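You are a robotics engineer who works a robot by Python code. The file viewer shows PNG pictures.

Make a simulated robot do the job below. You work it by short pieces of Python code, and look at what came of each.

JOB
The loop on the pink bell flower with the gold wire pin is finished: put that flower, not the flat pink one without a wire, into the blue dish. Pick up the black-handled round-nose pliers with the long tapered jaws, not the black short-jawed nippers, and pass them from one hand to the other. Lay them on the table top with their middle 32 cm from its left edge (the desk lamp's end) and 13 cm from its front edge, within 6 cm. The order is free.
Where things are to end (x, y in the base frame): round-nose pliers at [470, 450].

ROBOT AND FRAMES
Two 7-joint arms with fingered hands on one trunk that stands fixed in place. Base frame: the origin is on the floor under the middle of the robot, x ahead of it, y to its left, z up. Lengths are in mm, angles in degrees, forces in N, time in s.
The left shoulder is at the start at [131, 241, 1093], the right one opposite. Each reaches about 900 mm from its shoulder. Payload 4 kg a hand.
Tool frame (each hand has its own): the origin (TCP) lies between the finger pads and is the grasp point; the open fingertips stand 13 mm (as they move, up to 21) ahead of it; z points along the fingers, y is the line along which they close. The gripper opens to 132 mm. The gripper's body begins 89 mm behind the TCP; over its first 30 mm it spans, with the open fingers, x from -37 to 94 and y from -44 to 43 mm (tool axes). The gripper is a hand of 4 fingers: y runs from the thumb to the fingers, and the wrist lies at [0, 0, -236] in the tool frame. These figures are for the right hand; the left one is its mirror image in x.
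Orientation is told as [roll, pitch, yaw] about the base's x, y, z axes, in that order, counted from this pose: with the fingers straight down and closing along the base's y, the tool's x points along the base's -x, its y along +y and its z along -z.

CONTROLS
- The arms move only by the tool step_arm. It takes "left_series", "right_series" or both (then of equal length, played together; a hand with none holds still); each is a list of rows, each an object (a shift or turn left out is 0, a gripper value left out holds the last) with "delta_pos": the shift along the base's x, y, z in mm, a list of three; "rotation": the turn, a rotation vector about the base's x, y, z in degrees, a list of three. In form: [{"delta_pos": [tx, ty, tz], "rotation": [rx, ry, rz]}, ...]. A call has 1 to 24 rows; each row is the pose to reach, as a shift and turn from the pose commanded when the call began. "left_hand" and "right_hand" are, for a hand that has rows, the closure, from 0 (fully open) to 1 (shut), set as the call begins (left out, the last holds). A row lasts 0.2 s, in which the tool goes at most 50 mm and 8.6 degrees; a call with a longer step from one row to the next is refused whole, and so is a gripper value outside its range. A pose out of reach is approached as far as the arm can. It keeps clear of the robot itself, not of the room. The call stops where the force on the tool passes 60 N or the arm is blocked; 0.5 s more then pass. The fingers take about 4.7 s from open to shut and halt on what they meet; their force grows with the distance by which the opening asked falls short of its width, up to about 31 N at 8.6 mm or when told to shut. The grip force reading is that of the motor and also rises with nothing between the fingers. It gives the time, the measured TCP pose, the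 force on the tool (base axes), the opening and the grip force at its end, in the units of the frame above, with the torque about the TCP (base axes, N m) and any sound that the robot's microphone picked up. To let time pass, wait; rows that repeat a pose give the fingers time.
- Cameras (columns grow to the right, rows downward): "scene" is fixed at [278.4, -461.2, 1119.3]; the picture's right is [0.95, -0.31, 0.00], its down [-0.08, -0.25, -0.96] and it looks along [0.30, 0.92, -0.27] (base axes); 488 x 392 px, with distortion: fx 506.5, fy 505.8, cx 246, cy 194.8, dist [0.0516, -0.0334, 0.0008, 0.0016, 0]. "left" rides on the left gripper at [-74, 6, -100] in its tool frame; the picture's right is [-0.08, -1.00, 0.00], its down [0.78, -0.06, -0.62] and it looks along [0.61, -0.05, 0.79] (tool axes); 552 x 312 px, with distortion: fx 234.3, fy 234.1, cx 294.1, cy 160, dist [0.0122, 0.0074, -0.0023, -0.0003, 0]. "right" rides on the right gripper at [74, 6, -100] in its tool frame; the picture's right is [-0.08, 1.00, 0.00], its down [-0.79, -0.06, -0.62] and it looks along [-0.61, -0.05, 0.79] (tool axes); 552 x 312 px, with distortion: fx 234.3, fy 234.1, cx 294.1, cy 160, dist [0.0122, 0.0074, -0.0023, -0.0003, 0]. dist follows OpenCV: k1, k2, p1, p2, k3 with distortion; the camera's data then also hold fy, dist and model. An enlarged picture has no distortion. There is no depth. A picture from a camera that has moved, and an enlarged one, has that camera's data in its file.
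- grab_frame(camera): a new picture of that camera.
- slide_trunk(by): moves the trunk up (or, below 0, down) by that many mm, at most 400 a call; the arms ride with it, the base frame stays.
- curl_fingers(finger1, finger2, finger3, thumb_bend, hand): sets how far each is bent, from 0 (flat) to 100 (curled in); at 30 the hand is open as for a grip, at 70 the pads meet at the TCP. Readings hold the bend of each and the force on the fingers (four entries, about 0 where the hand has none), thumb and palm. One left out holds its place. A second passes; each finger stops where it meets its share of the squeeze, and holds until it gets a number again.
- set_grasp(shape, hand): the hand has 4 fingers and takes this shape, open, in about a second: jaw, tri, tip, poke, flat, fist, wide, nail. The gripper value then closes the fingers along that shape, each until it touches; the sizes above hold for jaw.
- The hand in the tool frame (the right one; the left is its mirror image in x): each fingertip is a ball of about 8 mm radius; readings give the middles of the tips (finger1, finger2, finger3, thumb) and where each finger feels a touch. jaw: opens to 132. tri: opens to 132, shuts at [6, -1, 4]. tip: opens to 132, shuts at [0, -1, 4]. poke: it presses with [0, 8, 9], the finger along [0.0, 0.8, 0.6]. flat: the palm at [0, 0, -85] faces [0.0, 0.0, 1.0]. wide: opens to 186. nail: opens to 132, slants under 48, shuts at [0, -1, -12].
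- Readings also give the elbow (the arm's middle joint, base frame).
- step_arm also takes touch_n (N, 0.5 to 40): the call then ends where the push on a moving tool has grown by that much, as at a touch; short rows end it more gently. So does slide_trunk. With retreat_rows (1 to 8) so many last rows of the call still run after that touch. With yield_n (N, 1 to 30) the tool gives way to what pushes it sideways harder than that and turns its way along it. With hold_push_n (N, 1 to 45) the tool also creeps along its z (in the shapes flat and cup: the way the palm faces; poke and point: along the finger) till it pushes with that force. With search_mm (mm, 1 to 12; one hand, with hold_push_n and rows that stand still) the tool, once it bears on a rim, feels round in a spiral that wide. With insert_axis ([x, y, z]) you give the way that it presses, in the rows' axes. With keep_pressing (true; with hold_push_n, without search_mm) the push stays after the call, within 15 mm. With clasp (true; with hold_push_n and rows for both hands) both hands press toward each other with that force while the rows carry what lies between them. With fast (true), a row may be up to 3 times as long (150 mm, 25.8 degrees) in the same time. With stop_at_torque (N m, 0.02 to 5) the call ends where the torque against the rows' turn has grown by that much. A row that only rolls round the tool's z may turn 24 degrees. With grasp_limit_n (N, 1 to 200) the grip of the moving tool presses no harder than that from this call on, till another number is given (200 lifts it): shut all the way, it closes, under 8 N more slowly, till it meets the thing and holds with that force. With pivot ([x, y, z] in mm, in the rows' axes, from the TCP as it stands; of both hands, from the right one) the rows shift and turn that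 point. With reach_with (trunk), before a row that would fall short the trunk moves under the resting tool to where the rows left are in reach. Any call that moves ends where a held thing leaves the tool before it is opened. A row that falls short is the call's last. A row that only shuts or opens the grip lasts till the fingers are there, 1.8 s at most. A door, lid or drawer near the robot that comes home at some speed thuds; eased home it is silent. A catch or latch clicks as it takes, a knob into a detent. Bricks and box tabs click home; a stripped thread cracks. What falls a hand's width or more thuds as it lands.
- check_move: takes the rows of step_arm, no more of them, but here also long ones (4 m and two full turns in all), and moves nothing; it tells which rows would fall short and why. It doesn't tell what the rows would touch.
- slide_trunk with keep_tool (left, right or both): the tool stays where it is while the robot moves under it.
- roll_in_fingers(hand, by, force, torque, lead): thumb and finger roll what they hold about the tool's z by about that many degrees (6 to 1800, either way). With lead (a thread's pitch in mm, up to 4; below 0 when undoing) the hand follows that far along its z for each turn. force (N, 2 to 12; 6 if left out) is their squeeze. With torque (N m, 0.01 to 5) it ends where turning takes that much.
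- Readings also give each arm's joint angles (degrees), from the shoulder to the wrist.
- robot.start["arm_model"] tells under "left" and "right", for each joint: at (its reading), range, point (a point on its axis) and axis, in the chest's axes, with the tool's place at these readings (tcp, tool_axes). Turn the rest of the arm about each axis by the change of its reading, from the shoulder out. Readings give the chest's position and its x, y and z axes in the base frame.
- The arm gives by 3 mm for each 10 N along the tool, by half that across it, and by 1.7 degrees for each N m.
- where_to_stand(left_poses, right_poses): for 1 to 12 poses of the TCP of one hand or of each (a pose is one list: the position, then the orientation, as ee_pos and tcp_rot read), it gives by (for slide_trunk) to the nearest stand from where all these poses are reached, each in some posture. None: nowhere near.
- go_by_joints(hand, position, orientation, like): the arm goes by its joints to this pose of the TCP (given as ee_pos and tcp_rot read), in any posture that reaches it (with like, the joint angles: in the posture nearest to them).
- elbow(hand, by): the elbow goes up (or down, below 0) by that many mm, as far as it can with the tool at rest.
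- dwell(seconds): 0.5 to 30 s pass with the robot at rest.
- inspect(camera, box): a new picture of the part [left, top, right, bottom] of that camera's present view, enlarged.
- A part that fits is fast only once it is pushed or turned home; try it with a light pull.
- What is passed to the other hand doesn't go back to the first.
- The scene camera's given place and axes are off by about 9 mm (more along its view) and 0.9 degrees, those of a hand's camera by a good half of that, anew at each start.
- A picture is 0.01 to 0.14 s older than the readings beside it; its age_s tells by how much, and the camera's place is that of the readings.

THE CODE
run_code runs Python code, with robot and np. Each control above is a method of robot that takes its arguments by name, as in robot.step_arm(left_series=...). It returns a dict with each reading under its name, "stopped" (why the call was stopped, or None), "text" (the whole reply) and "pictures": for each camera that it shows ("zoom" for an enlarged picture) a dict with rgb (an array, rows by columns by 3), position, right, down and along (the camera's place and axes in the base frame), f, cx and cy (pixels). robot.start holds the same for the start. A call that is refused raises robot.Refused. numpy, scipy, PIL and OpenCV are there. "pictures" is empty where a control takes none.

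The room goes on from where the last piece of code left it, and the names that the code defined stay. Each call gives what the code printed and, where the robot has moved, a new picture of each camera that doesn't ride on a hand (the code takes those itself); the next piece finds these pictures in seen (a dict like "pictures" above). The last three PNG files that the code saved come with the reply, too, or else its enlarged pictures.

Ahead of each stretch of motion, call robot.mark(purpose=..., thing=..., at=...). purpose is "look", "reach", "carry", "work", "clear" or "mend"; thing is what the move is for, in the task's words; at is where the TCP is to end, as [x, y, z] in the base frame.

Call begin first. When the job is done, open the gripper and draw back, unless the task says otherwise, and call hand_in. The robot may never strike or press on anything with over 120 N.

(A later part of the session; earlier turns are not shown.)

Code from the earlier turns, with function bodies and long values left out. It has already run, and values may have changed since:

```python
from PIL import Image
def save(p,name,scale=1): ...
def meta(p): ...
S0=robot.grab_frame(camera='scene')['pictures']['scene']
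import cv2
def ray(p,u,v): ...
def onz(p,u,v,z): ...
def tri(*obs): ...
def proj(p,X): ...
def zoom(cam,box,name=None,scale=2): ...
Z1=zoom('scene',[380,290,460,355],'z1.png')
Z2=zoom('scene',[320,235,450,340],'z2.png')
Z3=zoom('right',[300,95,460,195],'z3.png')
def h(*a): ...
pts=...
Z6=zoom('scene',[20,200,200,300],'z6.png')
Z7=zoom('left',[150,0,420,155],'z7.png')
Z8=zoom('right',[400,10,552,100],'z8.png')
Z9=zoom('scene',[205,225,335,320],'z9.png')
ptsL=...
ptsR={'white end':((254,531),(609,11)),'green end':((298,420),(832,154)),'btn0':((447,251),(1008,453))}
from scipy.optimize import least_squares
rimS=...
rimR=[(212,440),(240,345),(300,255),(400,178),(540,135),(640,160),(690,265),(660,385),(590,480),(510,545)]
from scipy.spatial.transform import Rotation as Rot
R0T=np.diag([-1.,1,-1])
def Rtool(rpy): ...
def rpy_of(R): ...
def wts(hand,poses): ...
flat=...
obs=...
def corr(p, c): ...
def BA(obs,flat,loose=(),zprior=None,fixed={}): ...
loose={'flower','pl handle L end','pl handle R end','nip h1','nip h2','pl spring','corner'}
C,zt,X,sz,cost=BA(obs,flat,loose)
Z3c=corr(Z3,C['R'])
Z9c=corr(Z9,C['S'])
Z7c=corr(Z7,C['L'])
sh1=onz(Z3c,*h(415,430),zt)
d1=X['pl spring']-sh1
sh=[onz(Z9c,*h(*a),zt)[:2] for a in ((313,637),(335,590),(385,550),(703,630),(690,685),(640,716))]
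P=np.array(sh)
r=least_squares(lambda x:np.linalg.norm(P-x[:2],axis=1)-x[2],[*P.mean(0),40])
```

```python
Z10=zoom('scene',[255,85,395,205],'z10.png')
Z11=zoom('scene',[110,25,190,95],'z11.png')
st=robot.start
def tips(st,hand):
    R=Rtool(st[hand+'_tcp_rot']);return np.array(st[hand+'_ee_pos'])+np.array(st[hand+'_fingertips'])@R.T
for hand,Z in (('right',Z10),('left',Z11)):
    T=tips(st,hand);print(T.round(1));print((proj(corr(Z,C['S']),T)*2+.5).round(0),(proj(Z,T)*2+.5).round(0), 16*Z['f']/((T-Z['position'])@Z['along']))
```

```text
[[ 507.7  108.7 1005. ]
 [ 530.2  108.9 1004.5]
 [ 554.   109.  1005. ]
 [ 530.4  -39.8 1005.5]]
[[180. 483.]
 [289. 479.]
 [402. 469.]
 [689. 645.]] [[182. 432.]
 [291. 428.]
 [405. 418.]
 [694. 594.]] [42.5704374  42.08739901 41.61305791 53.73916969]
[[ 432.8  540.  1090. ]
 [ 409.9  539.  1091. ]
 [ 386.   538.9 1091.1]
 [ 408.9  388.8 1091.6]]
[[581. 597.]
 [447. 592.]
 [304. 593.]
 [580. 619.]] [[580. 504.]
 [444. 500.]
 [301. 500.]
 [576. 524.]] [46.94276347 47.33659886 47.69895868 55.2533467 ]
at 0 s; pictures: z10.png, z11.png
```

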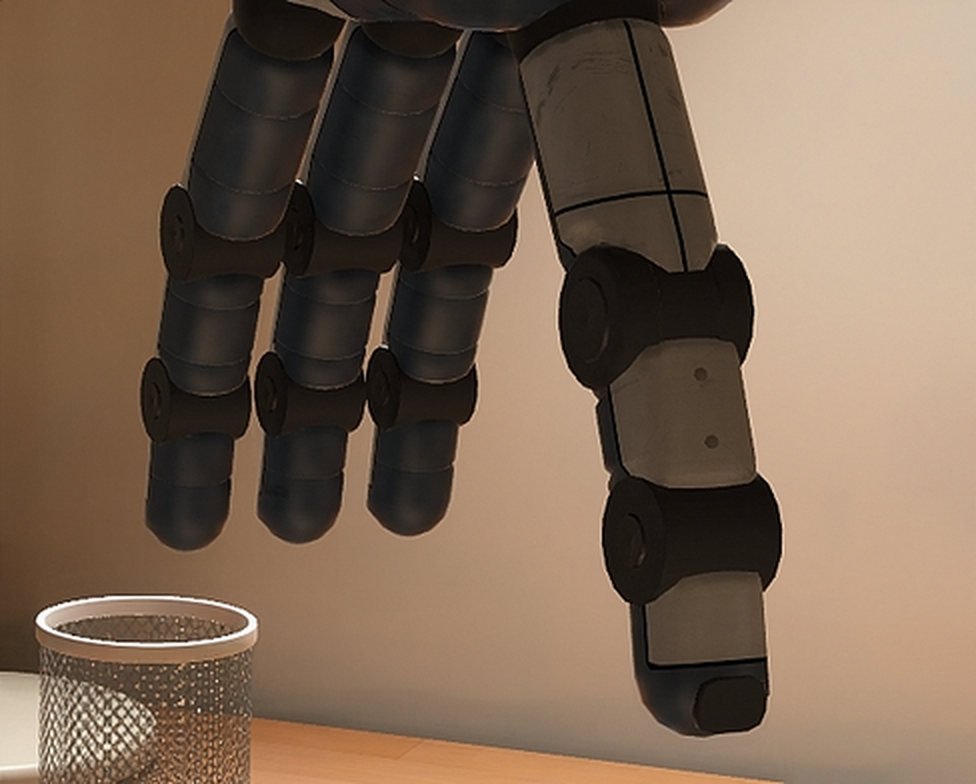

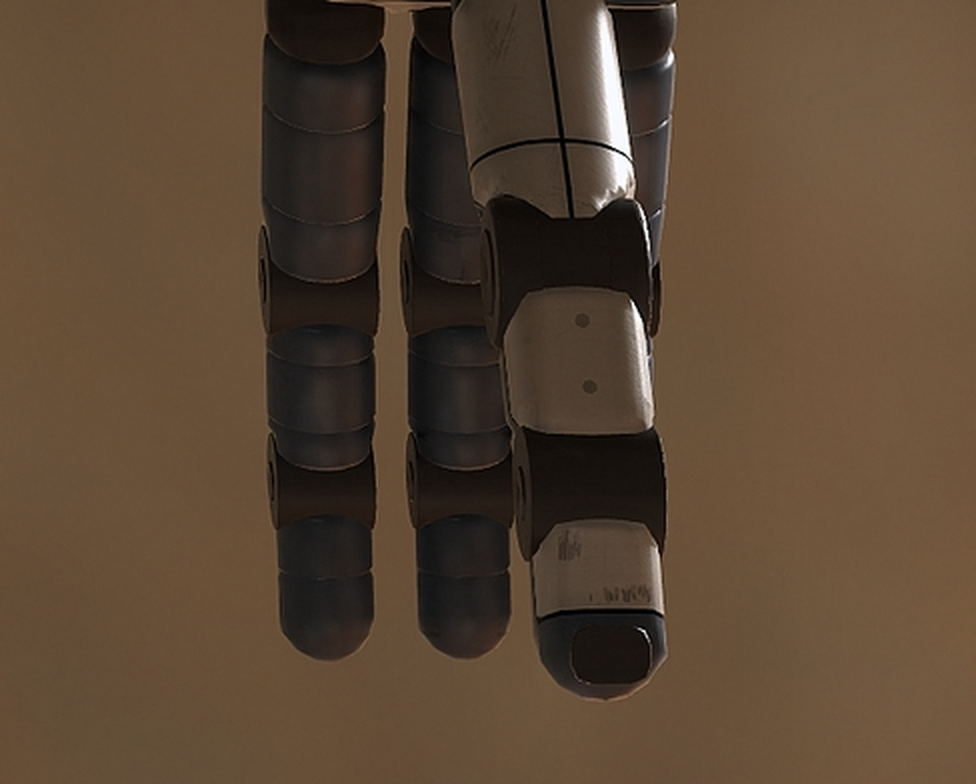

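```python
nom=np.array([[23,74,5],[0,74,5],[-23,74,5],[0,-76,4.]])
fixed={}
TR=np.array(st['right_ee_pos'])+nom@Rtool(st['right_tcp_rot']).T
TL=np.array(st['left_ee_pos'])+(nom*[-1,1,1])@Rtool(st['left_tcp_rot']).T
for i,uv in enumerate(((187,508),(299,502),(408,494),(701,673))):
    obs.append((f'rt{i}','S',Z10,h(*uv)));fixed[f'rt{i}']=(TR[i],0.7)
for i,uv in ((1,(463,611)),(2,(326,613)),(3,(603,637))):
    obs.append((f'lt{i}','S',Z11,h(*uv)));fixed[f'lt{i}']=(TL[i],0.7)
C,zt,X,sz,cost=BA(obs,flat,loose,fixed=fixed)
print({k:v.round(2) for k,v in C.items()},zt,sz,cost)
for k,v in X.items(): print(k,v.round(1))
def ortho(p,O,ex,ey,rx,ry,ppm=6,grid=10):
    xs=np.arange(rx[0],rx[1],1/ppm);ys=np.arange(ry[1],ry[0],-1/ppm)
    G=np.array(O)+xs[None,:,None]*np.array(ex)+ys[:,None,None]*np.array(ey)
    D=G.reshape(-1,3)-p['position']
    if 'dist' in p: uv=proj(p,G.reshape(-1,3))
    else: uv=np.stack([D@p['right']/(D@p['along'])*p['f']+p['cx'],D@p['down']/(D@p['along'])*p['f']+p['cy']],1)
    uv=uv.reshape(len(ys),len(xs),2).astype(np.float32)
    im=cv2.remap(np.ascontiguousarray(p['rgb']).astype(np.uint8),uv[...,0],uv[...,1],cv2.INTER_CUBIC)
    im=(255*(im/255.)**0.7).astype(np.uint8)
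    ov=im.copy()
    for x in range(int(np.ceil(rx[0]/grid)*grid),int(rx[1]),grid):
        u=int((x-rx[0])*ppm);cv2.line(ov,(u,0),(u,im.shape[0]),(0,255,255),1);cv2.putText(im,str(x),(u+2,12),0,.4,(255,255,255));cv2.putText(ov,str(x),(u+2,12),0,.4,(255,255,255))
    for y in range(int(np.ceil(ry[0]/grid)*grid),int(ry[1]),grid):
        v=int((ry[1]-y)*ppm);cv2.line(ov,(0,v),(im.shape[1],v),(0,255,255),1);cv2.putText(im,str(y),(2,v-2),0,.4,(255,255,255));cv2.putText(ov,str(y),(2,v-2),0,.4,(255,255,255))
    return cv2.addWeighted(im,.7,ov,.3,0)
def unit(v): v=np.array(v,float);return v/np.linalg.norm(v)
def plframe(X):
    O=X['pl pivot'];a=unit(O-(X['pl handle L end']+X['pl handle R end'])/2);w=X['pl handle L end']-X['pl handle R end'];w=unit(w-a*(w@a));return O,a,w,np.cross(a,w)
O,a,w,n=plframe(X);print(O,a,w,n,np.degrees(np.arcsin(a[2])))
i1=ortho(corr(Z2,C['S']),O,a,w,(-90,60),(-45,45));i2=ortho(corr(Z3,C['R']),O,a,w,(-90,60),(-45,45))
Image.fromarray(np.vstack([i1,i2])).save('o.png')
for z in (780,785,790,795,800):
    out=[]
    for p,rim in ((corr(Z9,C['S']),rimS),(corr(Z8,C['R']),rimR)):
        P=np.array([onz(p,*h(*a_),z)[:2] for a_ in rim])
        r=least_squares(lambda x:np.linalg.norm(P-x[:2],axis=1)-x[2],[*P.mean(0),40])
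        out.append((r.x.round(1),np.std(r.fun).round(2)))
    print(z,out)
```

```text
{'S': array([-1.82, -5.85, -5.9 ,  0.68,  0.04, -0.12]), 'R': array([ 1.85,  1.69, -4.99, -0.13,  0.44, -0.39]), 'L': array([ 0.87, -0.2 ,  1.2 , -0.01,  0.12,  0.04])} 749.7982624567214 2.0287269583842433 8.642883260747936
boxtop [411.4 647.2 779.9]
btn0 [598.2 395.5 766.5]
card1 [215.3 570.4 749.9]
card2 [269.2 517.6 749.9]
card3 [358.8 607.3 749.7]
card4 [305.3 660.7 749.7]
corner [158.4 578.2 749.7]
flower [726.2  90.1 755.1]
green end [540.7 342.8 749.7]
lt1 [ 409.8  539.3 1090.9]
lt2 [ 386.8  539.3 1090.8]
lt3 [ 409.7  389.3 1092.2]
nip h1 [691.1 134.2 754.3]
nip h2 [640.  194.1 752.6]
nip pivot [711.  204.7 758.1]
pin end [710.9  93.9 750.1]
pl handle L end [728.  142.3 754.4]
pl handle R end [780.  129.6 753.5]
pl pivot [771.  195.6 783.7]
pl rivet [774.  184.3 779.6]
pl spring [762.8 167.6 767.4]
plank [404.5 464.9 749.7]
plank corner1 [689.  119.2 749.8]
plank corner2 [659.3  89.9 749.7]
rt0 [ 507.8  109.  1004.6]
rt1 [ 530.9  108.9 1004.5]
rt2 [ 553.9  108.9 1004.7]
rt3 [ 530.8  -40.9 1006. ]
white end [512.4 287.8 749.7]
[770.96771231 195.6101533  783.68611341] [0.24667357 0.86745231 0.43206324] [-0.96517035  0.26000803  0.02901761] [-0.08716852 -0.42417251  0.90137635] 25.598570260974892
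780 [(array([577.1, 279.5,  44. ]), np.float64(0.4)), (array([570.4, 261.3,  43.7]), np.float64(0.2))]
785 [(array([572.7, 268.8,  43.3]), np.float64(0.39)), (array([568.7, 258. ,  43. ]), np.float64(0.2))]
790 [(array([568.4, 258.1,  42.7]), np.float64(0.39)), (array([567. , 254.8,  42.4]), np.float64(0.2))]
795 [(array([564. , 247.3,  42.1]), np.float64(0.38)), (array([565.3, 251.5,  41.7]), np.float64(0.19))]
800 [(array([559.7, 236.6,  41.4]), np.float64(0.38)), (array([563.6, 248.2,  41.1]), np.float64(0.19))]
at 0 s; pictures: o.png
```

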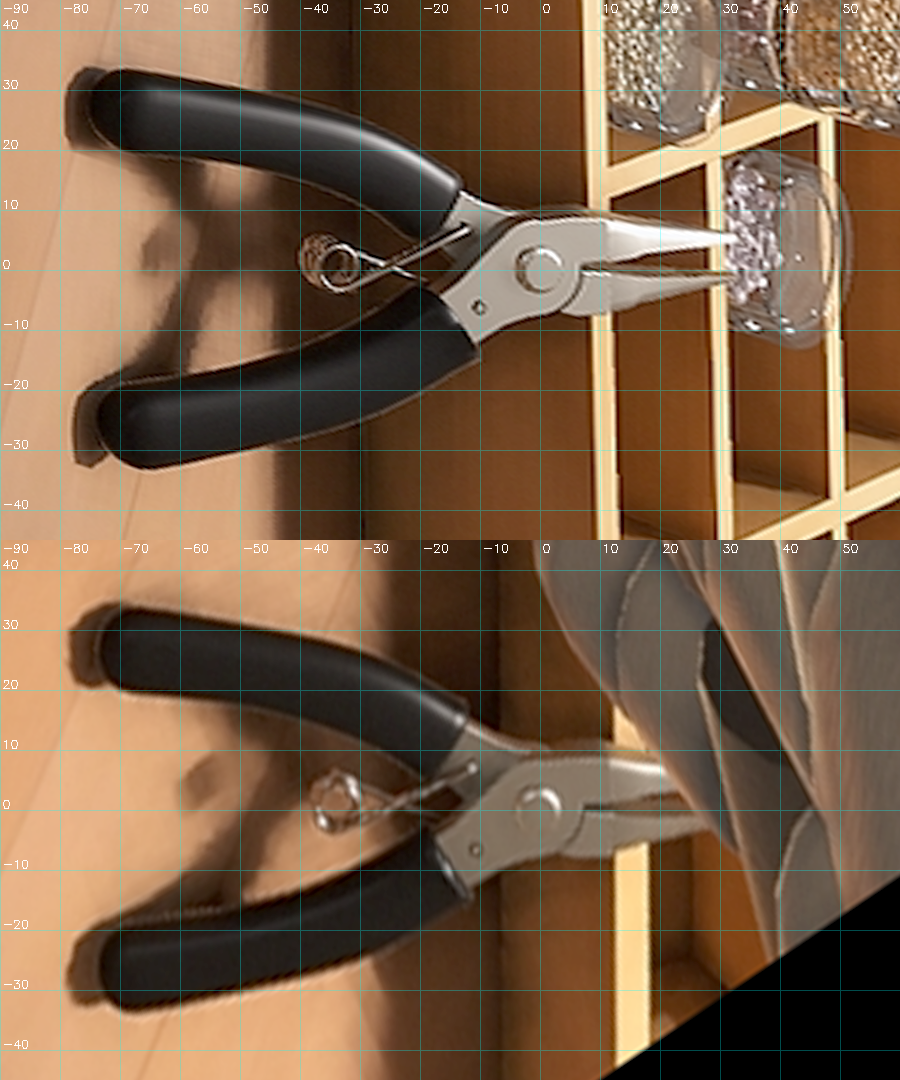

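```python
import time
t0=time.time()
for x in (950,1000,1050,1100,1150): print(x,wts('right',[[x,-241,1000,0,-90,0]]))
for y in (90,110,130,160,190): print('R',y,wts('right',[[726,y,746,0,0,-13]]))
for x in (700,726,750,780,810): print('L',x,wts('left',[[x,90,746,0,0,-13]]),'R',wts('right',[[x,90,746,0,0,-13]]))
for t in (10,15,20,25): print('dish',t,wts('right',[[566,253,765,t,0,-13]]),wts('right',[[566,253,820,t,0,-13]]))
print(time.time()-t0)
```

```text
950 by: -100.0
1000 by: -100.0
1050 by: -100.0
1100 by: None
1150 by: None
R 90 by: -100.0
R 110 by: None
R 130 by: None
R 160 by: None
R 190 by: None
L 700 by: -100.0 R by: -100.0
L 726 by: -100.0 R by: -100.0
L 750 by: -100.0 R by: None
L 780 by: -100.0 R by: None
L 810 by: -100.0 R by: None
dish 10 by: None by: None
dish 15 by: None by: None
dish 20 by: None by: None
dish 25 by: 0.0 by: -100.0
2.224091053009033
at 0 s; pictures: scene
```

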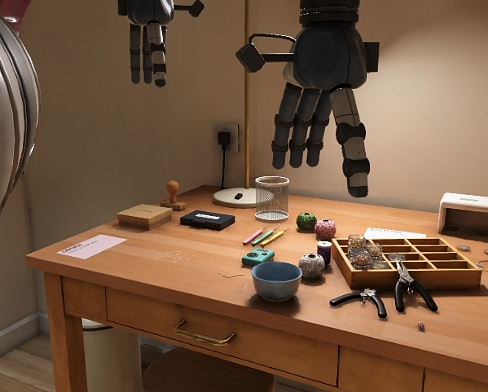

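```python
robot.mark(purpose='reach',thing='pink bell flower with the gold wire pin',at=[726,90,750])
r=robot.slide_trunk(by=-105);print(r['stopped'])
r=robot.set_grasp(shape='nail',hand='left');print(r['text']);st=r
L1=robot.grab_frame(camera='left')['pictures']['left'];R1=robot.grab_frame(camera='right')['pictures']['right']
save(L1,'l.png',2);save(R1,'r.png',2)
```

```text
None
time: 2.2
left_ee_pos: [442.1, 466.1, 985.3]
left_tcp_rot: [0.2, 9.3, 0.2]
left_force: [0.1, -1.3, -0.8]
left_wrist_torque: [-0.02, -0.02, -0.02]
left_finger_gap: 131.7
left_gripper_force: 0.0
left_shape: nail
left_bend: [3.0, 30.0, 3.0, 26.0]
left_finger forces: [0.0, 0.0, 0.0, 0.0, 0.0, 0.0]
left_fingertips: [[-22.3, 101.0, -9.5], [-0.2, 73.7, 4.8], [23.4, 100.7, -10.2], [-0.3, -76.2, 2.9]]
left_joint angles: [169.6, -18.2, -71.5, 111.2, 36.0, -77.7, 13.0]
left_elbow: [402.4, 163.1, 1273.6]
right_ee_pos: [530.6, 34.0, 946.4]
right_tcp_rot: [-0.1, -0.3, 0.0]
right_force: [0.5, 0.0, -0.6]
right_wrist_torque: [0.01, -0.02, 0.0]
right_finger_gap: 132.0
right_gripper_force: 0.0
right_shape: jaw
right_bend: [30.0, 30.0, 30.0, 30.0]
right_finger forces: [0.0, 0.1, 0.1, 0.0, 0.0, 0.1]
right_fingertips: [[23.2, 73.7, 4.8], [0.7, 73.9, 5.4], [-23.1, 74.0, 5.0], [0.5, -74.8, 4.4]]
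right_joint angles: [169.3, 5.3, 61.8, 99.4, -41.1, -68.5, -18.7]
right_elbow: [414.0, -245.4, 1275.3]
trunk travel left (down, up): [-49.0, 303.0]
chest position: [160.2, 0.1, 1036.8]
chest axes: [[0.8652, 0.0, -0.5014], [0.0, 1.0, 0.0], [0.5014, 0.0, 0.8652]]
at 2 s; pictures: scene, l.png, r.png
```

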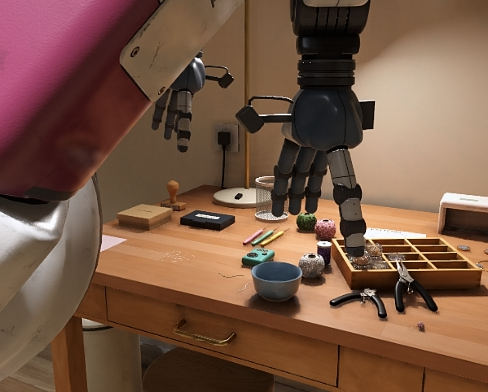

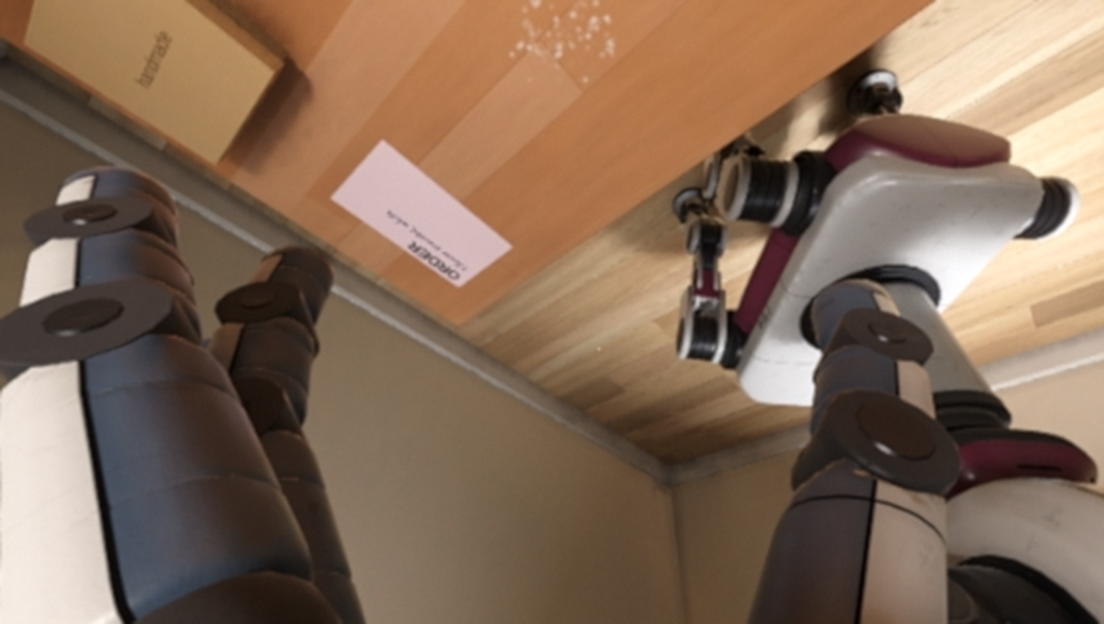

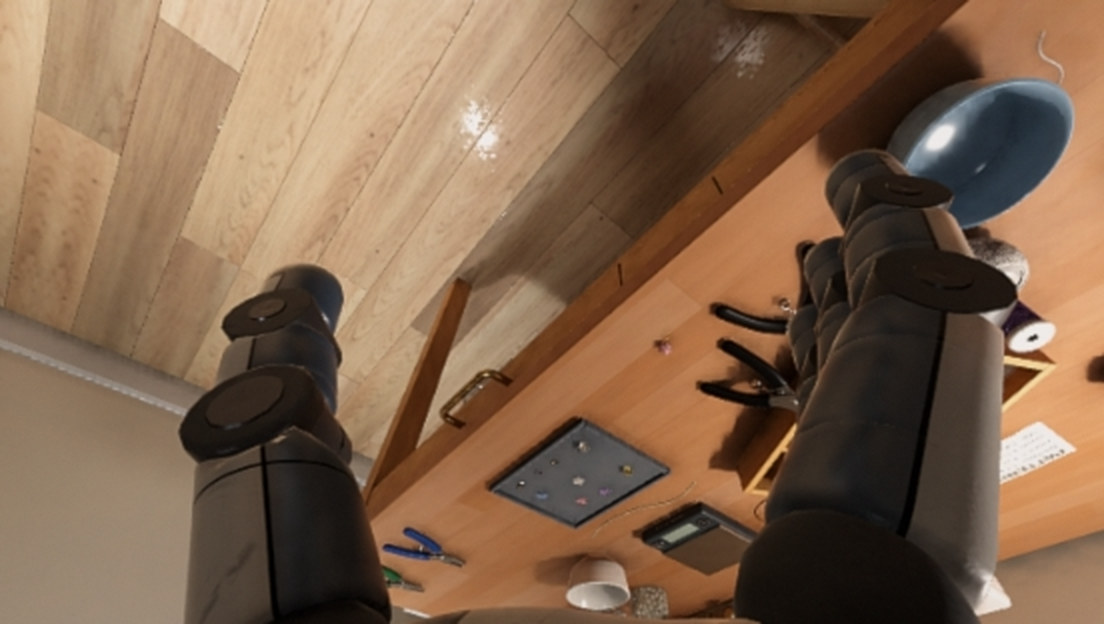

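```python
from scipy.spatial.transform import Slerp
from scipy.interpolate import PchipInterpolator
def pose(hand,s=None):
    s=s or st
    return np.array(s[hand+'_ee_pos'],float),Rtool(s[hand+'_tcp_rot'])
def mkrows(hand,way,n,ease=0.5,start=None):
    p0,Ra=start or pose(hand)
    P=[p0]+[np.array(w[0],float) for w in way];Rs=[Ra]+[(w[1] if np.ndim(w[1])==2 else Rtool(w[1])) for w in way]
    d=[max(np.linalg.norm(P[i+1]-P[i])/50,np.degrees(Rot.from_matrix(Rs[i+1]@Rs[i].T).magnitude())/8.6,1e-3) for i in range(len(way))]
    t=np.r_[0,np.cumsum(d)]/sum(d);t[-1]=1
    u=np.arange(1,n+1)/n;u=np.clip((1-ease)*u+ease*(3*u**2-2*u**3),0,1)
    pp=PchipInterpolator(t,np.array(P))(u);rr=Slerp(t,Rot.from_matrix(Rs))(u)
    return [{'delta_pos':[float(x) for x in (pp[i]-p0)],'rotation':[float(x) for x in Rot.from_matrix(rr[i].as_matrix()@Ra.T).as_rotvec(degrees=True)]} for i in range(n)]
def show(r,hands=('left','right')):
    print('stopped',r['stopped'],'t',r['time'],'trunk',r.get('trunk travel left (down, up)'))
    for hd in hands:
        for k in ('ee_pos','tcp_rot','force','wrist_torque','finger_gap','gripper_force','finger forces','fingertips','joint angles','elbow'): print(' ',hd,k,r.get(hd+'_'+k))
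    for l in r['text'].split('\n'):
        if l.split(':')[0] not in robot.start: print('  >',l)
print(robot.check_move(left_series=mkrows('left',[([600,260,900],[0,0,-13]),([726,90,830],[0,0,-13]),([726,90,746],[0,0,-13])],20))['text'])
print(wts('left',[[726,90,746,0,0,-13]]),wts('left',[[750,90,746,0,0,-13]]))
Z12=zoom('right',[310,140,410,210],'z12.png')
```

```text
left hand would fall short: row 1, 2, 3, 4, 5, 6, 7, 8, 9, 10, 11, 12, 13, 14, 15, 16, 17, 18, 19, 20 (row 1: the arm would meet the robot's body; short by 15.0 mm and 1.0 degrees; another posture of the arm reaches the last pose; with reach_with the robot looks for a place from which the rows are in reach)
left fingertips at the last pose, as now bent (base frame): [[773.0, 183.0, 756.0], [744.0, 161.0, 741.0], [728.0, 193.0, 756.0], [710.0, 15.0, 743.0]]
by: 0.0 by: 0.0
at 2 s; pictures: scene, z12.png
```

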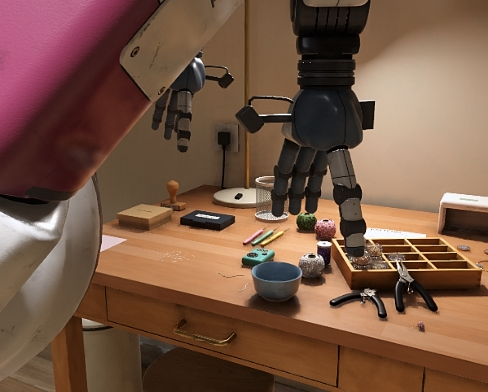

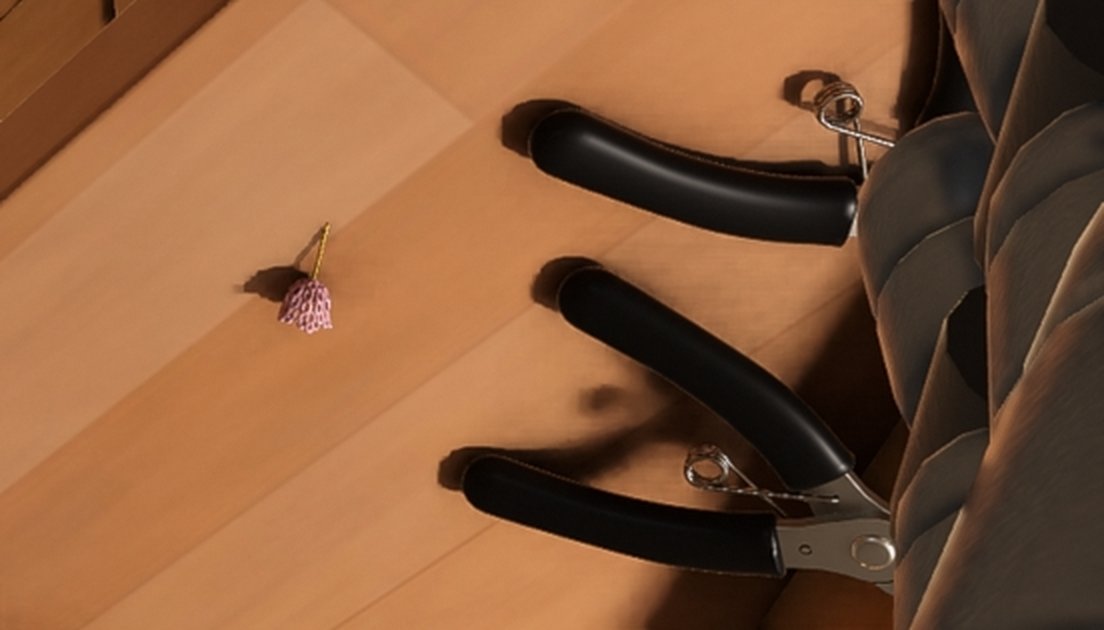

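```python
AM=robot.start['arm_model']
def fk(hand,q,s=None,chest=None):
    s=s or st;m=AM[hand]
    Rc=np.array(s['chest axes']).T;pc=np.array(s['chest position'])
    if chest is not None: pc,Rc=chest
    R=np.eye(3);t=np.zeros(3);J=[]
    for i in range(7):
        p=np.array(m['point'][i]);J.append(pc+Rc@(R@p+t))
        Ri=Rot.from_rotvec(np.radians(q[i]-m['at'][i])*unit(m['axis'][i])).as_matrix()
        t=t+R@(p-Ri@p);R=R@Ri
    return pc+Rc@(R@np.array(m['tcp'])+t),Rc@R@np.array(m['tool_axes']).T,np.array(J)
for hd in ('left','right'):
    p,R,J=fk(hd,st[hd+'_joint angles']);print(p.round(1),rpy_of(R).round(1),J[[1,3,5]].round(0).tolist())
def ik(hand,p,R,q0,elbow=None,chest=None):
    rg=np.array(AM[hand]['range'])
    def f(q):
        pp,RR,J=fk(hand,q,chest=chest)
        r=[*(pp-p),*(Rot.from_matrix(RR@R.T).as_rotvec(degrees=True)*5),*((q-q0)*0.002)]
        if elbow is not None: r+=list((J[3]-elbow)*0.02)
        return r
    s=least_squares(f,np.clip(q0,rg[:,0]+.1,rg[:,1]-.1),bounds=(rg[:,0],rg[:,1]))
    pp,RR,J=fk(hand,s.x,chest=chest)
    return s.x.round(1),round(float(np.linalg.norm(pp-p)),1),J[3].round(0)
qL=np.array(st['left_joint angles'])
for tgt in ([600,260,900],[726,90,830],[726,90,746],[566,253,770]):
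  for el in ([400,250,1300],[400,450,1200],[400,550,1100]):
    print(tgt,el,ik('left',np.array(tgt),Rtool([0,0,-13]),qL,np.array(el)))
for way in ([([470,466,940],[0,9,0])],[([500,430,900],[0,5,0]),([600,260,870],[0,0,-13])],[([600,260,870],[0,0,-13])]):
    print(robot.check_move(left_series=mkrows('left',way,12))['text'].split('\n')[0])
```

```text
[443.6 465.  985.7] [0.2 9.4 0.1] [[178.0, 241.0, 1027.0], [402.0, 161.0, 1275.0], [482.0, 464.0, 1219.0]]
[530.3  34.2 946.7] [-0.1 -0.2  0. ] [[178.0, -241.0, 1027.0], [413.0, -246.0, 1278.0], [530.0, 35.0, 1183.0]]
[600, 260, 900] [400, 250, 1300] (array([170. , -23. , -32.8,  99.1,  43. , -65.8,  37.8]), 31.9, array([ 405.,  122., 1257.]))
[600, 260, 900] [400, 450, 1200] (array([170. , -23. , -32.8,  99.1,  43. , -65.8,  37.8]), 31.9, array([ 405.,  122., 1257.]))
[600, 260, 900] [400, 550, 1100] (array([170. , -23. , -32.8,  99.1,  43. , -65.8,  37.8]), 31.9, array([ 405.,  122., 1257.]))
[726, 90, 830] [400, 250, 1300] (array([157.3,  -4.1,  21.4,  71.9, -17.2, -57.8, 102.8]), 0.1, array([ 467.,  205., 1211.]))
[726, 90, 830] [400, 450, 1200] (array([141.7,  14.4,  59.2,  71.9, -61.4, -74.5, 124.8]), 0.1, array([ 498.,  301., 1137.]))
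[726, 90, 830] [400, 550, 1100] (array([129.7,  18.6,  80.6,  71.9, -79.4, -86.9, 129.3]), 0.1, array([ 508.,  322., 1078.]))
[726, 90, 746] [400, 250, 1300] (array([149.2,  -6.2,  18.3,  71.8, -17.3, -49.3, 102.8]), 0.1, array([ 489.,  195., 1167.]))
[726, 90, 746] [400, 450, 1200] (array([135.7,  12.5,  53.7,  71.8, -63. , -65.5, 125.4]), 0.1, array([ 510.,  292., 1101.]))
[726, 90, 746] [400, 550, 1100] (array([124. ,  17.9,  75.3,  71.8, -82.1, -78.4, 129.6]), 0.1, array([ 513.,  319., 1042.]))
[566, 253, 770] [400, 250, 1300] (array([170. , -19.2, -15.9, 118.7,  48.6, -33.9,  33.3]), 0.2, array([ 410.,  136., 1258.]))
[566, 253, 770] [400, 450, 1200] (array([170. , -19. , -15.8, 118.7,  48.4, -33.8,  33.6]), 0.4, array([ 411.,  137., 1258.]))
[566, 253, 770] [400, 550, 1100] (array([170. , -19. , -15.7, 118.7,  48.2, -33.8,  33.7]), 0.5, array([ 411.,  138., 1258.]))
every row is in reach
left hand would fall short: row 6, 7, 8, 9, 10, 11, 12 (row 6: the arm would meet the robot's body; short by 15.0 mm and 1.0 degrees; another posture of the arm reaches the last pose; with reach_with the robot looks for a place from which the rows are in reach)
left hand would fall short: row 1, 2, 3, 4, 5, 6, 7, 8, 9, 10, 11, 12 (row 1: the arm would meet the robot's body; short by 12.0 mm and 1.0 degrees; another posture of the arm reaches the last pose; with reach_with the robot looks for a place from which the rows are in reach)
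at 2 s; pictures: scene
```

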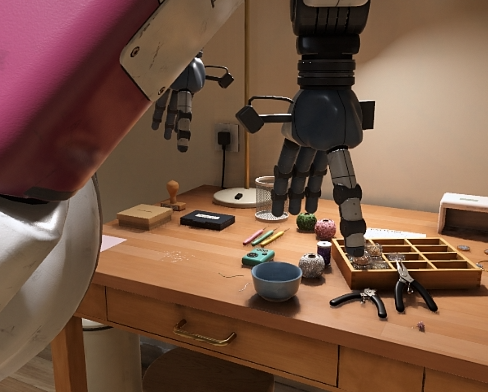

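```python
for yaw,j7 in ((167,-55),(-13,125)):
  for z in (860,):
    qT,e,el=ik('left',np.array([722,100,z]),Rtool([0,0,yaw]),np.array([141.7,14.4,59.2,71.9,-61.4,-74.5,j7]),np.array([400,450,1230]))
    print(yaw,qT,e,el)
    for u in np.linspace(0,1,11):
        p,R,J=fk('left',qL+(qT-qL)*u)
        T=p+np.array(st['left_fingertips'])@R.T
        print(round(u,1),p.round(0),rpy_of(R).round(0),'wrist',J[5].round(0),'elb',J[3].round(0),'minz',T[:,2].min().round(0),'cam',(p+R@[-74,6,-100]).round(0))
```

```text
167 [146.4  15.   56.6  73.1 -57.1 -75.1 -57. ] 0.1 [ 488.  306. 1162.]
0.0 [444. 465. 986.] [0. 9. 0.] wrist [ 482.  464. 1219.] elb [ 402.  161. 1275.] minz 981.0 cam [ 533.  471. 1072.]
0.1 [451. 444. 940.] [-10.  20. -22.] wrist [ 541.  452. 1158.] elb [ 419.  178. 1264.] minz 923.0 cam [ 555.  427. 1005.]
0.2 [460. 422. 900.] [-24.  24. -47.] wrist [ 590.  425. 1098.] elb [ 434.  194. 1252.] minz 861.0 cam [564. 378. 952.]
0.3 [475. 398. 864.] [-36.  19. -72.] wrist [ 628.  383. 1044.] elb [ 447.  208. 1239.] minz 808.0 cam [566. 328. 913.]
0.4 [496. 368. 832.] [-43.   9. -93.] wrist [ 656.  332. 1003.] elb [ 458.  222. 1226.] minz 768.0 cam [564. 280. 889.]
0.5 [523. 330. 806.] [ -43.   -2. -112.] wrist [676. 276. 977.] elb [ 467.  236. 1214.] minz 743.0 cam [564. 237. 877.]
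0.6 [555. 286. 787.] [ -38.  -12. -130.] wrist [690. 220. 970.] elb [ 474.  249. 1202.] minz 730.0 cam [568. 199. 875.]
0.7 [592. 235. 780.] [ -28.  -17. -149.] wrist [700. 170. 980.] elb [ 480.  262. 1191.] minz 737.0 cam [579. 166. 883.]
0.8 [633. 183. 789.] [ -17.  -16. -167.] wrist [ 708.  131. 1007.] elb [ 484.  276. 1180.] minz 765.0 cam [596. 140. 900.]
0.9 [676. 135. 816.] [ -7. -10. 178.] wrist [ 715.  106. 1047.] elb [ 487.  290. 1171.] minz 803.0 cam [620. 120. 926.]
1.0 [722. 100. 860.] [  0.   0. 167.] wrist [ 722.  100. 1096.] elb [ 488.  306. 1162.] minz 855.0 cam [648. 110. 960.]
-13 [146.4  15.   56.6  73.1 -57.1 -75.1 123.1] 0.1 [ 488.  306. 1162.]
0.0 [444. 465. 986.] [0. 9. 0.] wrist [ 482.  464. 1219.] elb [ 402.  161. 1275.] minz 981.0 cam [ 533.  471. 1072.]
0.1 [451. 444. 940.] [-3. 22. -3.] wrist [ 541.  452. 1158.] elb [ 419.  178. 1264.] minz 931.0 cam [ 557.  450. 1003.]
0.2 [460. 422. 900.] [-5. 33. -7.] wrist [ 590.  425. 1098.] elb [ 434.  194. 1252.] minz 889.0 cam [577. 421. 943.]
0.3 [475. 398. 864.] [ -5.  40. -13.] wrist [ 628.  383. 1044.] elb [ 447.  208. 1239.] minz 850.0 cam [596. 385. 892.]
0.4 [496. 368. 832.] [ -4.  44. -19.] wrist [ 656.  332. 1003.] elb [ 458.  222. 1226.] minz 818.0 cam [616. 341. 853.]
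0.5 [523. 330. 806.] [ -3.  43. -23.] wrist [676. 276. 977.] elb [ 467.  236. 1214.] minz 794.0 cam [639. 292. 827.]
0.6 [555. 286. 787.] [ -0.  39. -26.] wrist [690. 220. 970.] elb [ 474.  249. 1202.] minz 780.0 cam [666. 238. 817.]
0.7 [592. 235. 780.] [  2.  32. -27.] wrist [700. 170. 980.] elb [ 480.  262. 1191.] minz 775.0 cam [697. 185. 826.]
0.8 [633. 183. 789.] [  4.  23. -25.] wrist [ 708.  131. 1007.] elb [ 484.  276. 1180.] minz 782.0 cam [729. 138. 853.]
0.9 [676. 135. 816.] [  3.  11. -20.] wrist [ 715.  106. 1047.] elb [ 487.  290. 1171.] minz 809.0 cam [763. 103. 899.]
1.0 [722.  99. 860.] [ -0.  -0. -13.] wrist [ 722.  100. 1096.] elb [ 488.  306. 1162.] minz 855.0 cam [795.  89. 960.]
at 2 s; pictures: none, as the robot has not moved
```

```python
for way in ([([620,440,900],[0,0,-60]),([730,290,880],[0,0,-130]),([724,95,850],[0,0,167])],
            [([660,440,900],[0,0,-60]),([760,290,880],[0,0,-130]),([724,95,850],[0,0,167])],
            [([600,410,890],[0,0,-60]),([700,270,870],[0,0,-130]),([724,95,850],[0,0,167])]):
    print(robot.check_move(left_series=mkrows('left',way,24,ease=0))['text'].split('\n')[0])
S1=corr(robot.grab_frame(camera='scene')['pictures']['scene'],C['S'])
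Z2c=corr(Z2,C['S'])
print('tray corner',onz(Z2c,*h(236,410),750),onz(Z2c,*h(238,263),783))
for z in (805,815,825): print('jar top',onz(Z2c,*h(283,10),z))
print('pen cup',onz(S1,272,216,750))
```

```text
left hand would fall short: row 23, 24 (row 23: the arm would meet the robot's body; short by 7.0 mm and 88.0 degrees; another posture of the arm reaches the last pose; with reach_with the robot looks for a place from which the rows are in reach)
left hand would fall short: row 23, 24 (row 23: the arm would meet the robot's body; short by 7.0 mm and 88.0 degrees; another posture of the arm reaches the last pose; with reach_with the robot looks for a place from which the rows are in reach)
left hand would fall short: row 23, 24 (row 23: the arm would meet the robot's body; short by 6.0 mm and 88.0 degrees; another posture of the arm reaches the last pose; with reach_with the robot looks for a place from which the rows are in reach)
tray corner [694.22515869 233.6634692  750.        ] [696.54579607 240.44496031 783.        ]
jar top [761.73730367 335.01924973 805.        ]
jar top [746.60994525 310.15044395 815.        ]
jar top [731.48258682 285.28163817 825.        ]
pen cup [720.28519432 669.83282688 750.        ]
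at 2 s; pictures: scene
```

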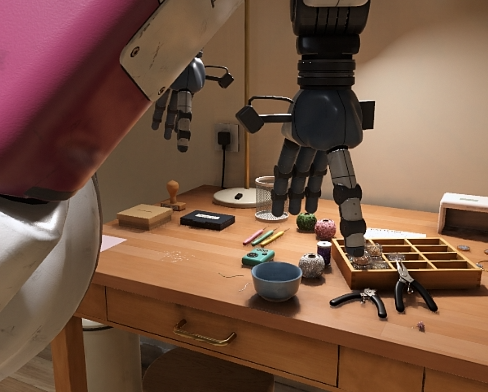

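```python
def maxstep(rows):
    P=np.array([[0,0,0]]+[r['delta_pos'] for r in rows]);Rr=Rot.from_rotvec([[0,0,0]]+[r['rotation'] for r in rows],degrees=True)
    return np.linalg.norm(np.diff(P,axis=0),axis=1).max().round(1),np.degrees((Rr[1:]*Rr[:-1].inv()).magnitude()).max().round(1)
rows=mkrows('left',[([600,410,895],[0,0,-65]),([705,260,875],[0,0,-140])],20,ease=0.3)
print(maxstep(rows));c=robot.check_move(left_series=rows)['text'];print(c)
if c.startswith('every'):
    robot.mark(purpose='reach',thing='pink bell flower with the gold wire pin',at=[726,90,750])
    st=robot.step_arm(left_series=rows,left_hand=0.8);show(st)
    L2=robot.grab_frame(camera='left')['pictures']['left'];save(L2,'l.png',2)
    print(robot.check_move(left_series=mkrows('left',[([724,120,830],[0,0,170]),([726,90,790],[0,0,167]),([726,90,746],[0,0,167])],12))['text'])
```

```text
(np.float64(22.0), np.float64(8.1))
every row is in reach
left fingertips at the last pose, as now bent (base frame): [[754.0, 167.0, 885.0], [754.0, 203.0, 870.0], [789.0, 197.0, 885.0], [658.0, 318.0, 872.0]]
stopped None t 6.6 trunk [-49.0, 303.0]
  left ee_pos [706.3, 257.8, 875.5]
  left tcp_rot [-0.4, 0.3, -140.3]
  left force [0.6, 0.4, 0.3]
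  left wrist_torque [0.06, 0.01, 0.0]
  left finger_gap 26.3
  left gripper_force 0.0
  left finger forces [0.0, 0.0, 0.0, 0.1, 0.0, 0.0]
  left fingertips [[-22.3, 98.4, -7.0], [0.2, 21.1, -11.1], [23.2, 97.1, -7.6], [-0.7, -23.2, -13.2]]
  left joint angles [164.7, -16.8, -24.4, 82.7, 32.5, -61.4, -73.8]
  left elbow [434.2, 153.7, 1242.2]
  right ee_pos [530.9, 34.3, 947.3]
  right tcp_rot [-0.2, -0.2, 0.0]
  right force [0.4, -0.5, -0.5]
  right wrist_torque [-0.01, -0.01, 0.02]
  right finger_gap 132.0
  right gripper_force 0.0
  right finger forces [0.1, 0.0, 0.0, 0.0, 0.0, 0.1]
  right fingertips [[23.2, 73.7, 4.8], [0.7, 73.9, 5.4], [-23.1, 74.0, 5.0], [0.5, -74.8, 4.4]]
  right joint angles [169.4, 5.2, 61.8, 99.3, -41.0, -68.6, -18.7]
  right elbow [415.5, -246.0, 1277.4]
  > left joints allow a turn about the tool's z of: [150.0, 0.0]
every row is in reach
left fingertips at the last pose, as now bent (base frame): [[682.0, 1.0, 755.0], [722.0, 71.0, 757.0], [727.0, -8.0, 754.0], [731.0, 114.0, 758.0]]
at 7 s; pictures: scene, l.png
```

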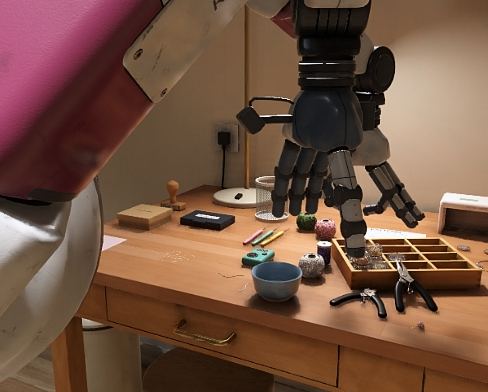

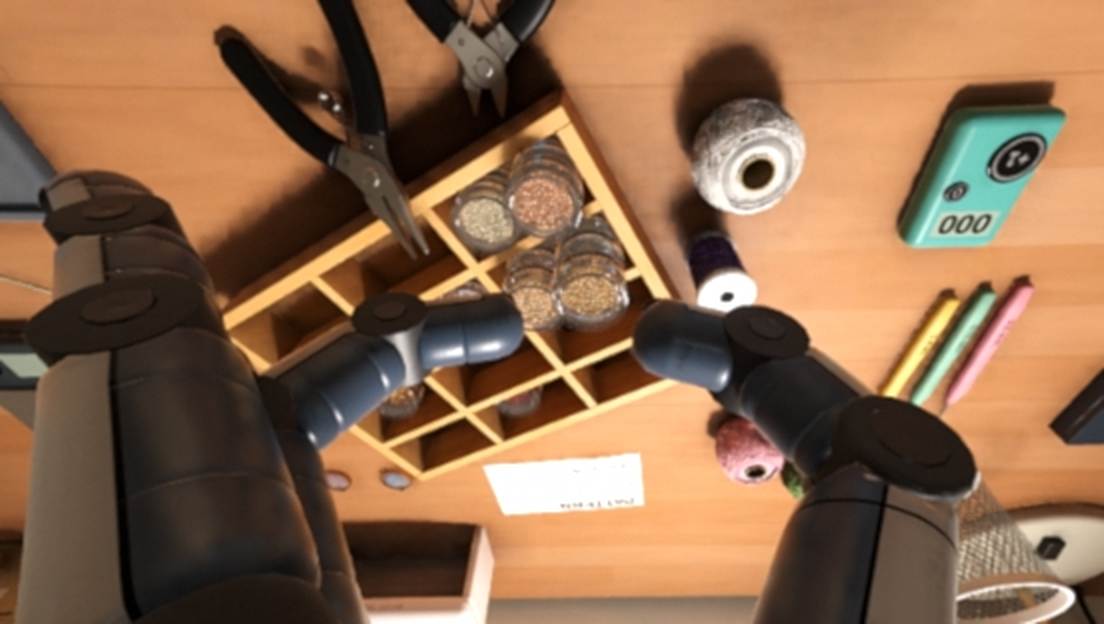

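```python
Z13=zoom('left',[130,90,490,290],None)
pL,RL=pose('left')
Image.fromarray(ortho(corr(Z13,C['L']),pL,RL[:,1],-RL[:,2],(-90,90),(-20,70))).save('o.png')
Z14=zoom('left',[90,0,330,140],'z14.png')
Z15=zoom('scene',[320,150,440,240],'z15.png')
stA=st
```

```text
at 7 s; pictures: o.png, z14.png, z15.png
```

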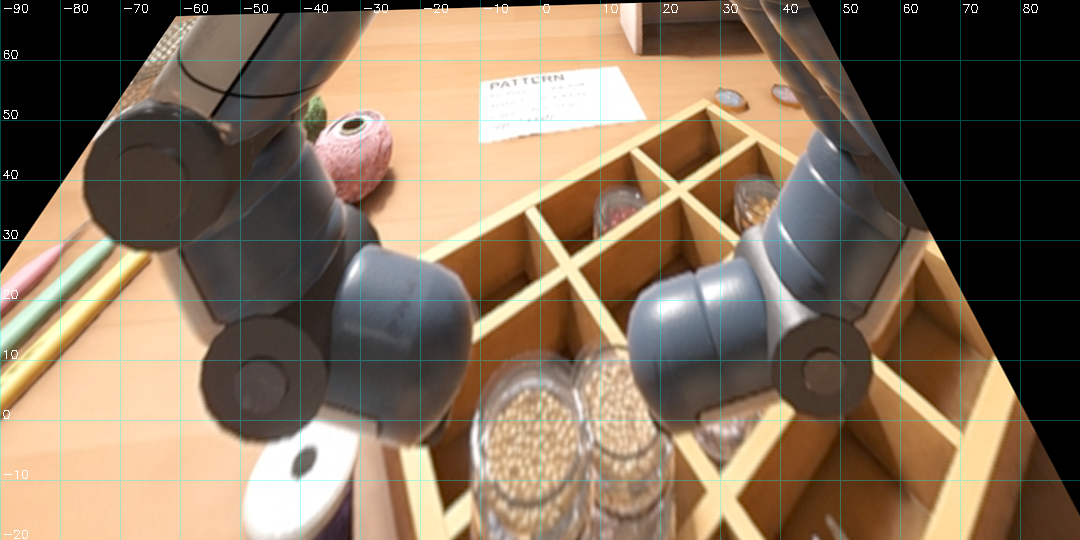

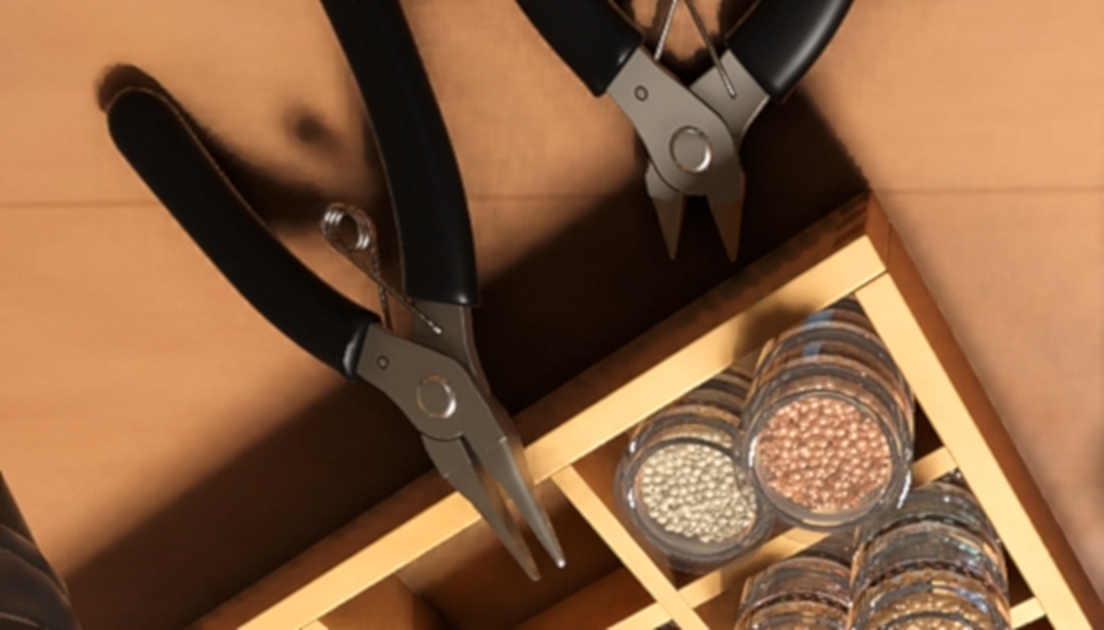

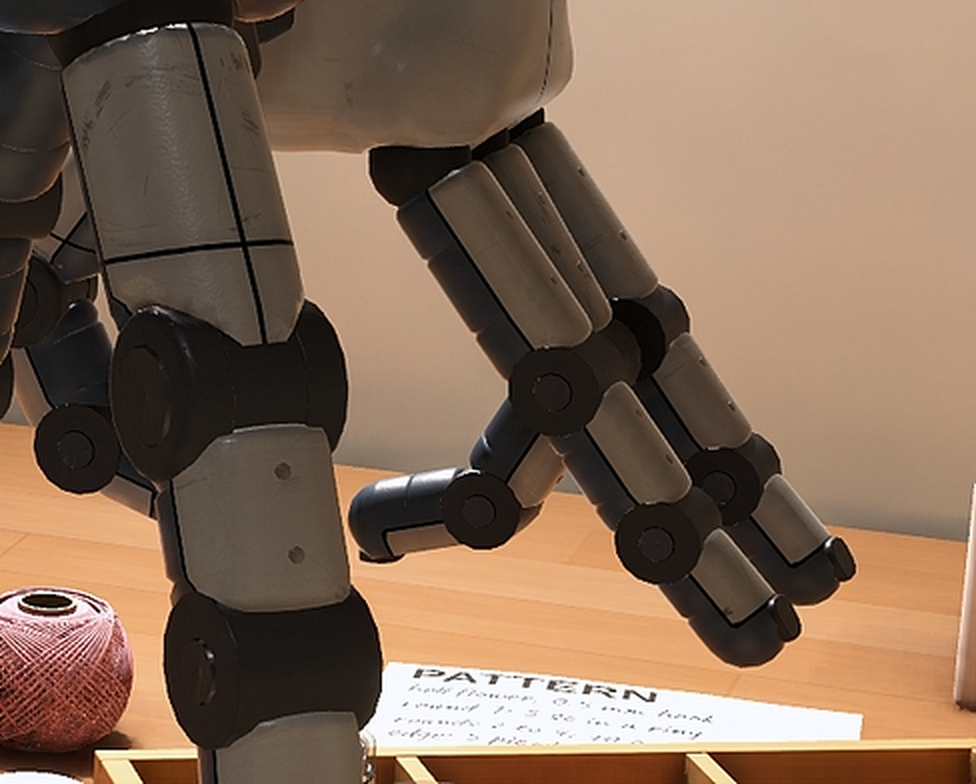

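```python
obs+=[('pl pivot','L',Z14,h(436,396)),('pl rivet','L',Z14,h(382,362)),('nip pivot','L',Z14,h(691,150)),('pl spring','L',Z14,h(346,229)),
('pl tipL','L',Z14,h(561,563)),('pl tipR','L',Z14,h(535,576)),('pl tipL','S',Z2,h(576,189)),('pl tipR','S',Z2,h(605,189)),
('nip rivet','L',Z14,h(641,93)),('nip rivet','R',Z3,h(582,304)),
('tray c','L',Z14,h(864,235)),('tray c','S',Z2,h(242,273)),
('pl pivot','R',Z12,h(873,552)),('pl rivet','R',Z12,h(805,549)),('plank corner1','R',Z12,h(472,121)),('pin end','R',Z12,h(327,224)),('flower','R',Z12,h(307,305))]
loose|={'tray c'}
C,zt,X,sz,cost=BA(obs,flat,loose,fixed=fixed)
print({k:v.round(2) for k,v in C.items()},zt,sz,cost)
for k in X:
    if k[:2] in('pl','fl','pi','ni','tr'): print(k,X[k].round(1))
F=X['flower']
rows=mkrows('left',[([722,125,835],[0,0,170]),([F[0],F[1],780],[0,0,158])],11,ease=0.6)
print(maxstep(rows));c=robot.check_move(left_series=rows)['text'];print(c)
if c.startswith('every') and maxstep(rows)[1]<8.6 and np.linalg.norm(F-[726,90,755])<6:
    st=robot.step_arm(left_series=rows,left_hand=0.83);show(st,['left'])
    L3=robot.grab_frame(camera='left')['pictures']['left'];save(L3,'l.png',2)
    Z16=zoom('left',[200,60,400,190],'z16.png')
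    Z17=zoom('right',[280,135,400,205],'z17.png');stB=st
```

```text
{'S': array([-3.53, -7.08, -9.99,  0.54,  0.15, -0.02]), 'R': array([ 0.54,  3.74, -5.73,  0.17,  0.41, -0.35]), 'L': array([ 0.37,  0.27,  0.52,  0.01, -0.08,  0.12])} 747.6082148235155 1.2585198055871996 14.90130642390549
flower [727.1  89.2 752.9]
nip h1 [691.9 133.5 752.2]
nip h2 [640.7 194.  750.5]
nip pivot [712.2 204.5 755.9]
nip rivet [711.3 192.4 754.8]
pin end [711.6  93.  747.8]
pl handle L end [729.1 141.5 752.3]
pl handle R end [781.3 128.7 751.3]
pl pivot [772.2 195.  781.6]
pl rivet [775.7 184.1 777.1]
pl spring [764.1 166.7 765.4]
pl tipL [779.4 229.6 792.7]
pl tipR [785.6 227.5 792.7]
plank [404.  466.5 747.6]
plank corner1 [689.6 118.5 747.6]
plank corner2 [659.9  89.  747.6]
tray c [695.3 233.9 781.4]
(np.float64(27.9), np.float64(7.3))
every row is in reach
left fingertips at the last pose, as now bent (base frame): [[669.0, 8.0, 789.0], [720.0, 71.0, 791.0], [713.0, -8.0, 788.0], [736.0, 112.0, 792.0]]
stopped None t 9.4 trunk [-49.0, 303.0]
  left ee_pos [727.8, 89.9, 780.6]
  left tcp_rot [0.1, 0.0, 158.3]
  left force [-1.2, -0.6, 0.4]
  left wrist_torque [0.0, 0.01, 0.02]
  left finger_gap 23.0
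  left gripper_force 0.0
  left finger forces [0.1, 0.0, 0.0, 0.0, 0.1, 0.0]
  left fingertips [[-23.4, 102.6, -12.7], [-0.2, 18.4, -11.0], [23.3, 97.7, -7.6], [0.4, -20.7, -12.3]]
  left joint angles [154.6, -13.2, 7.9, 71.9, 1.2, -51.4, -97.2]
  left elbow [470.4, 160.7, 1189.9]
  > left joints allow a turn about the tool's z of: [100.0, -20.0]
at 9 s; pictures: scene, l.png, z16.png, z17.png
```

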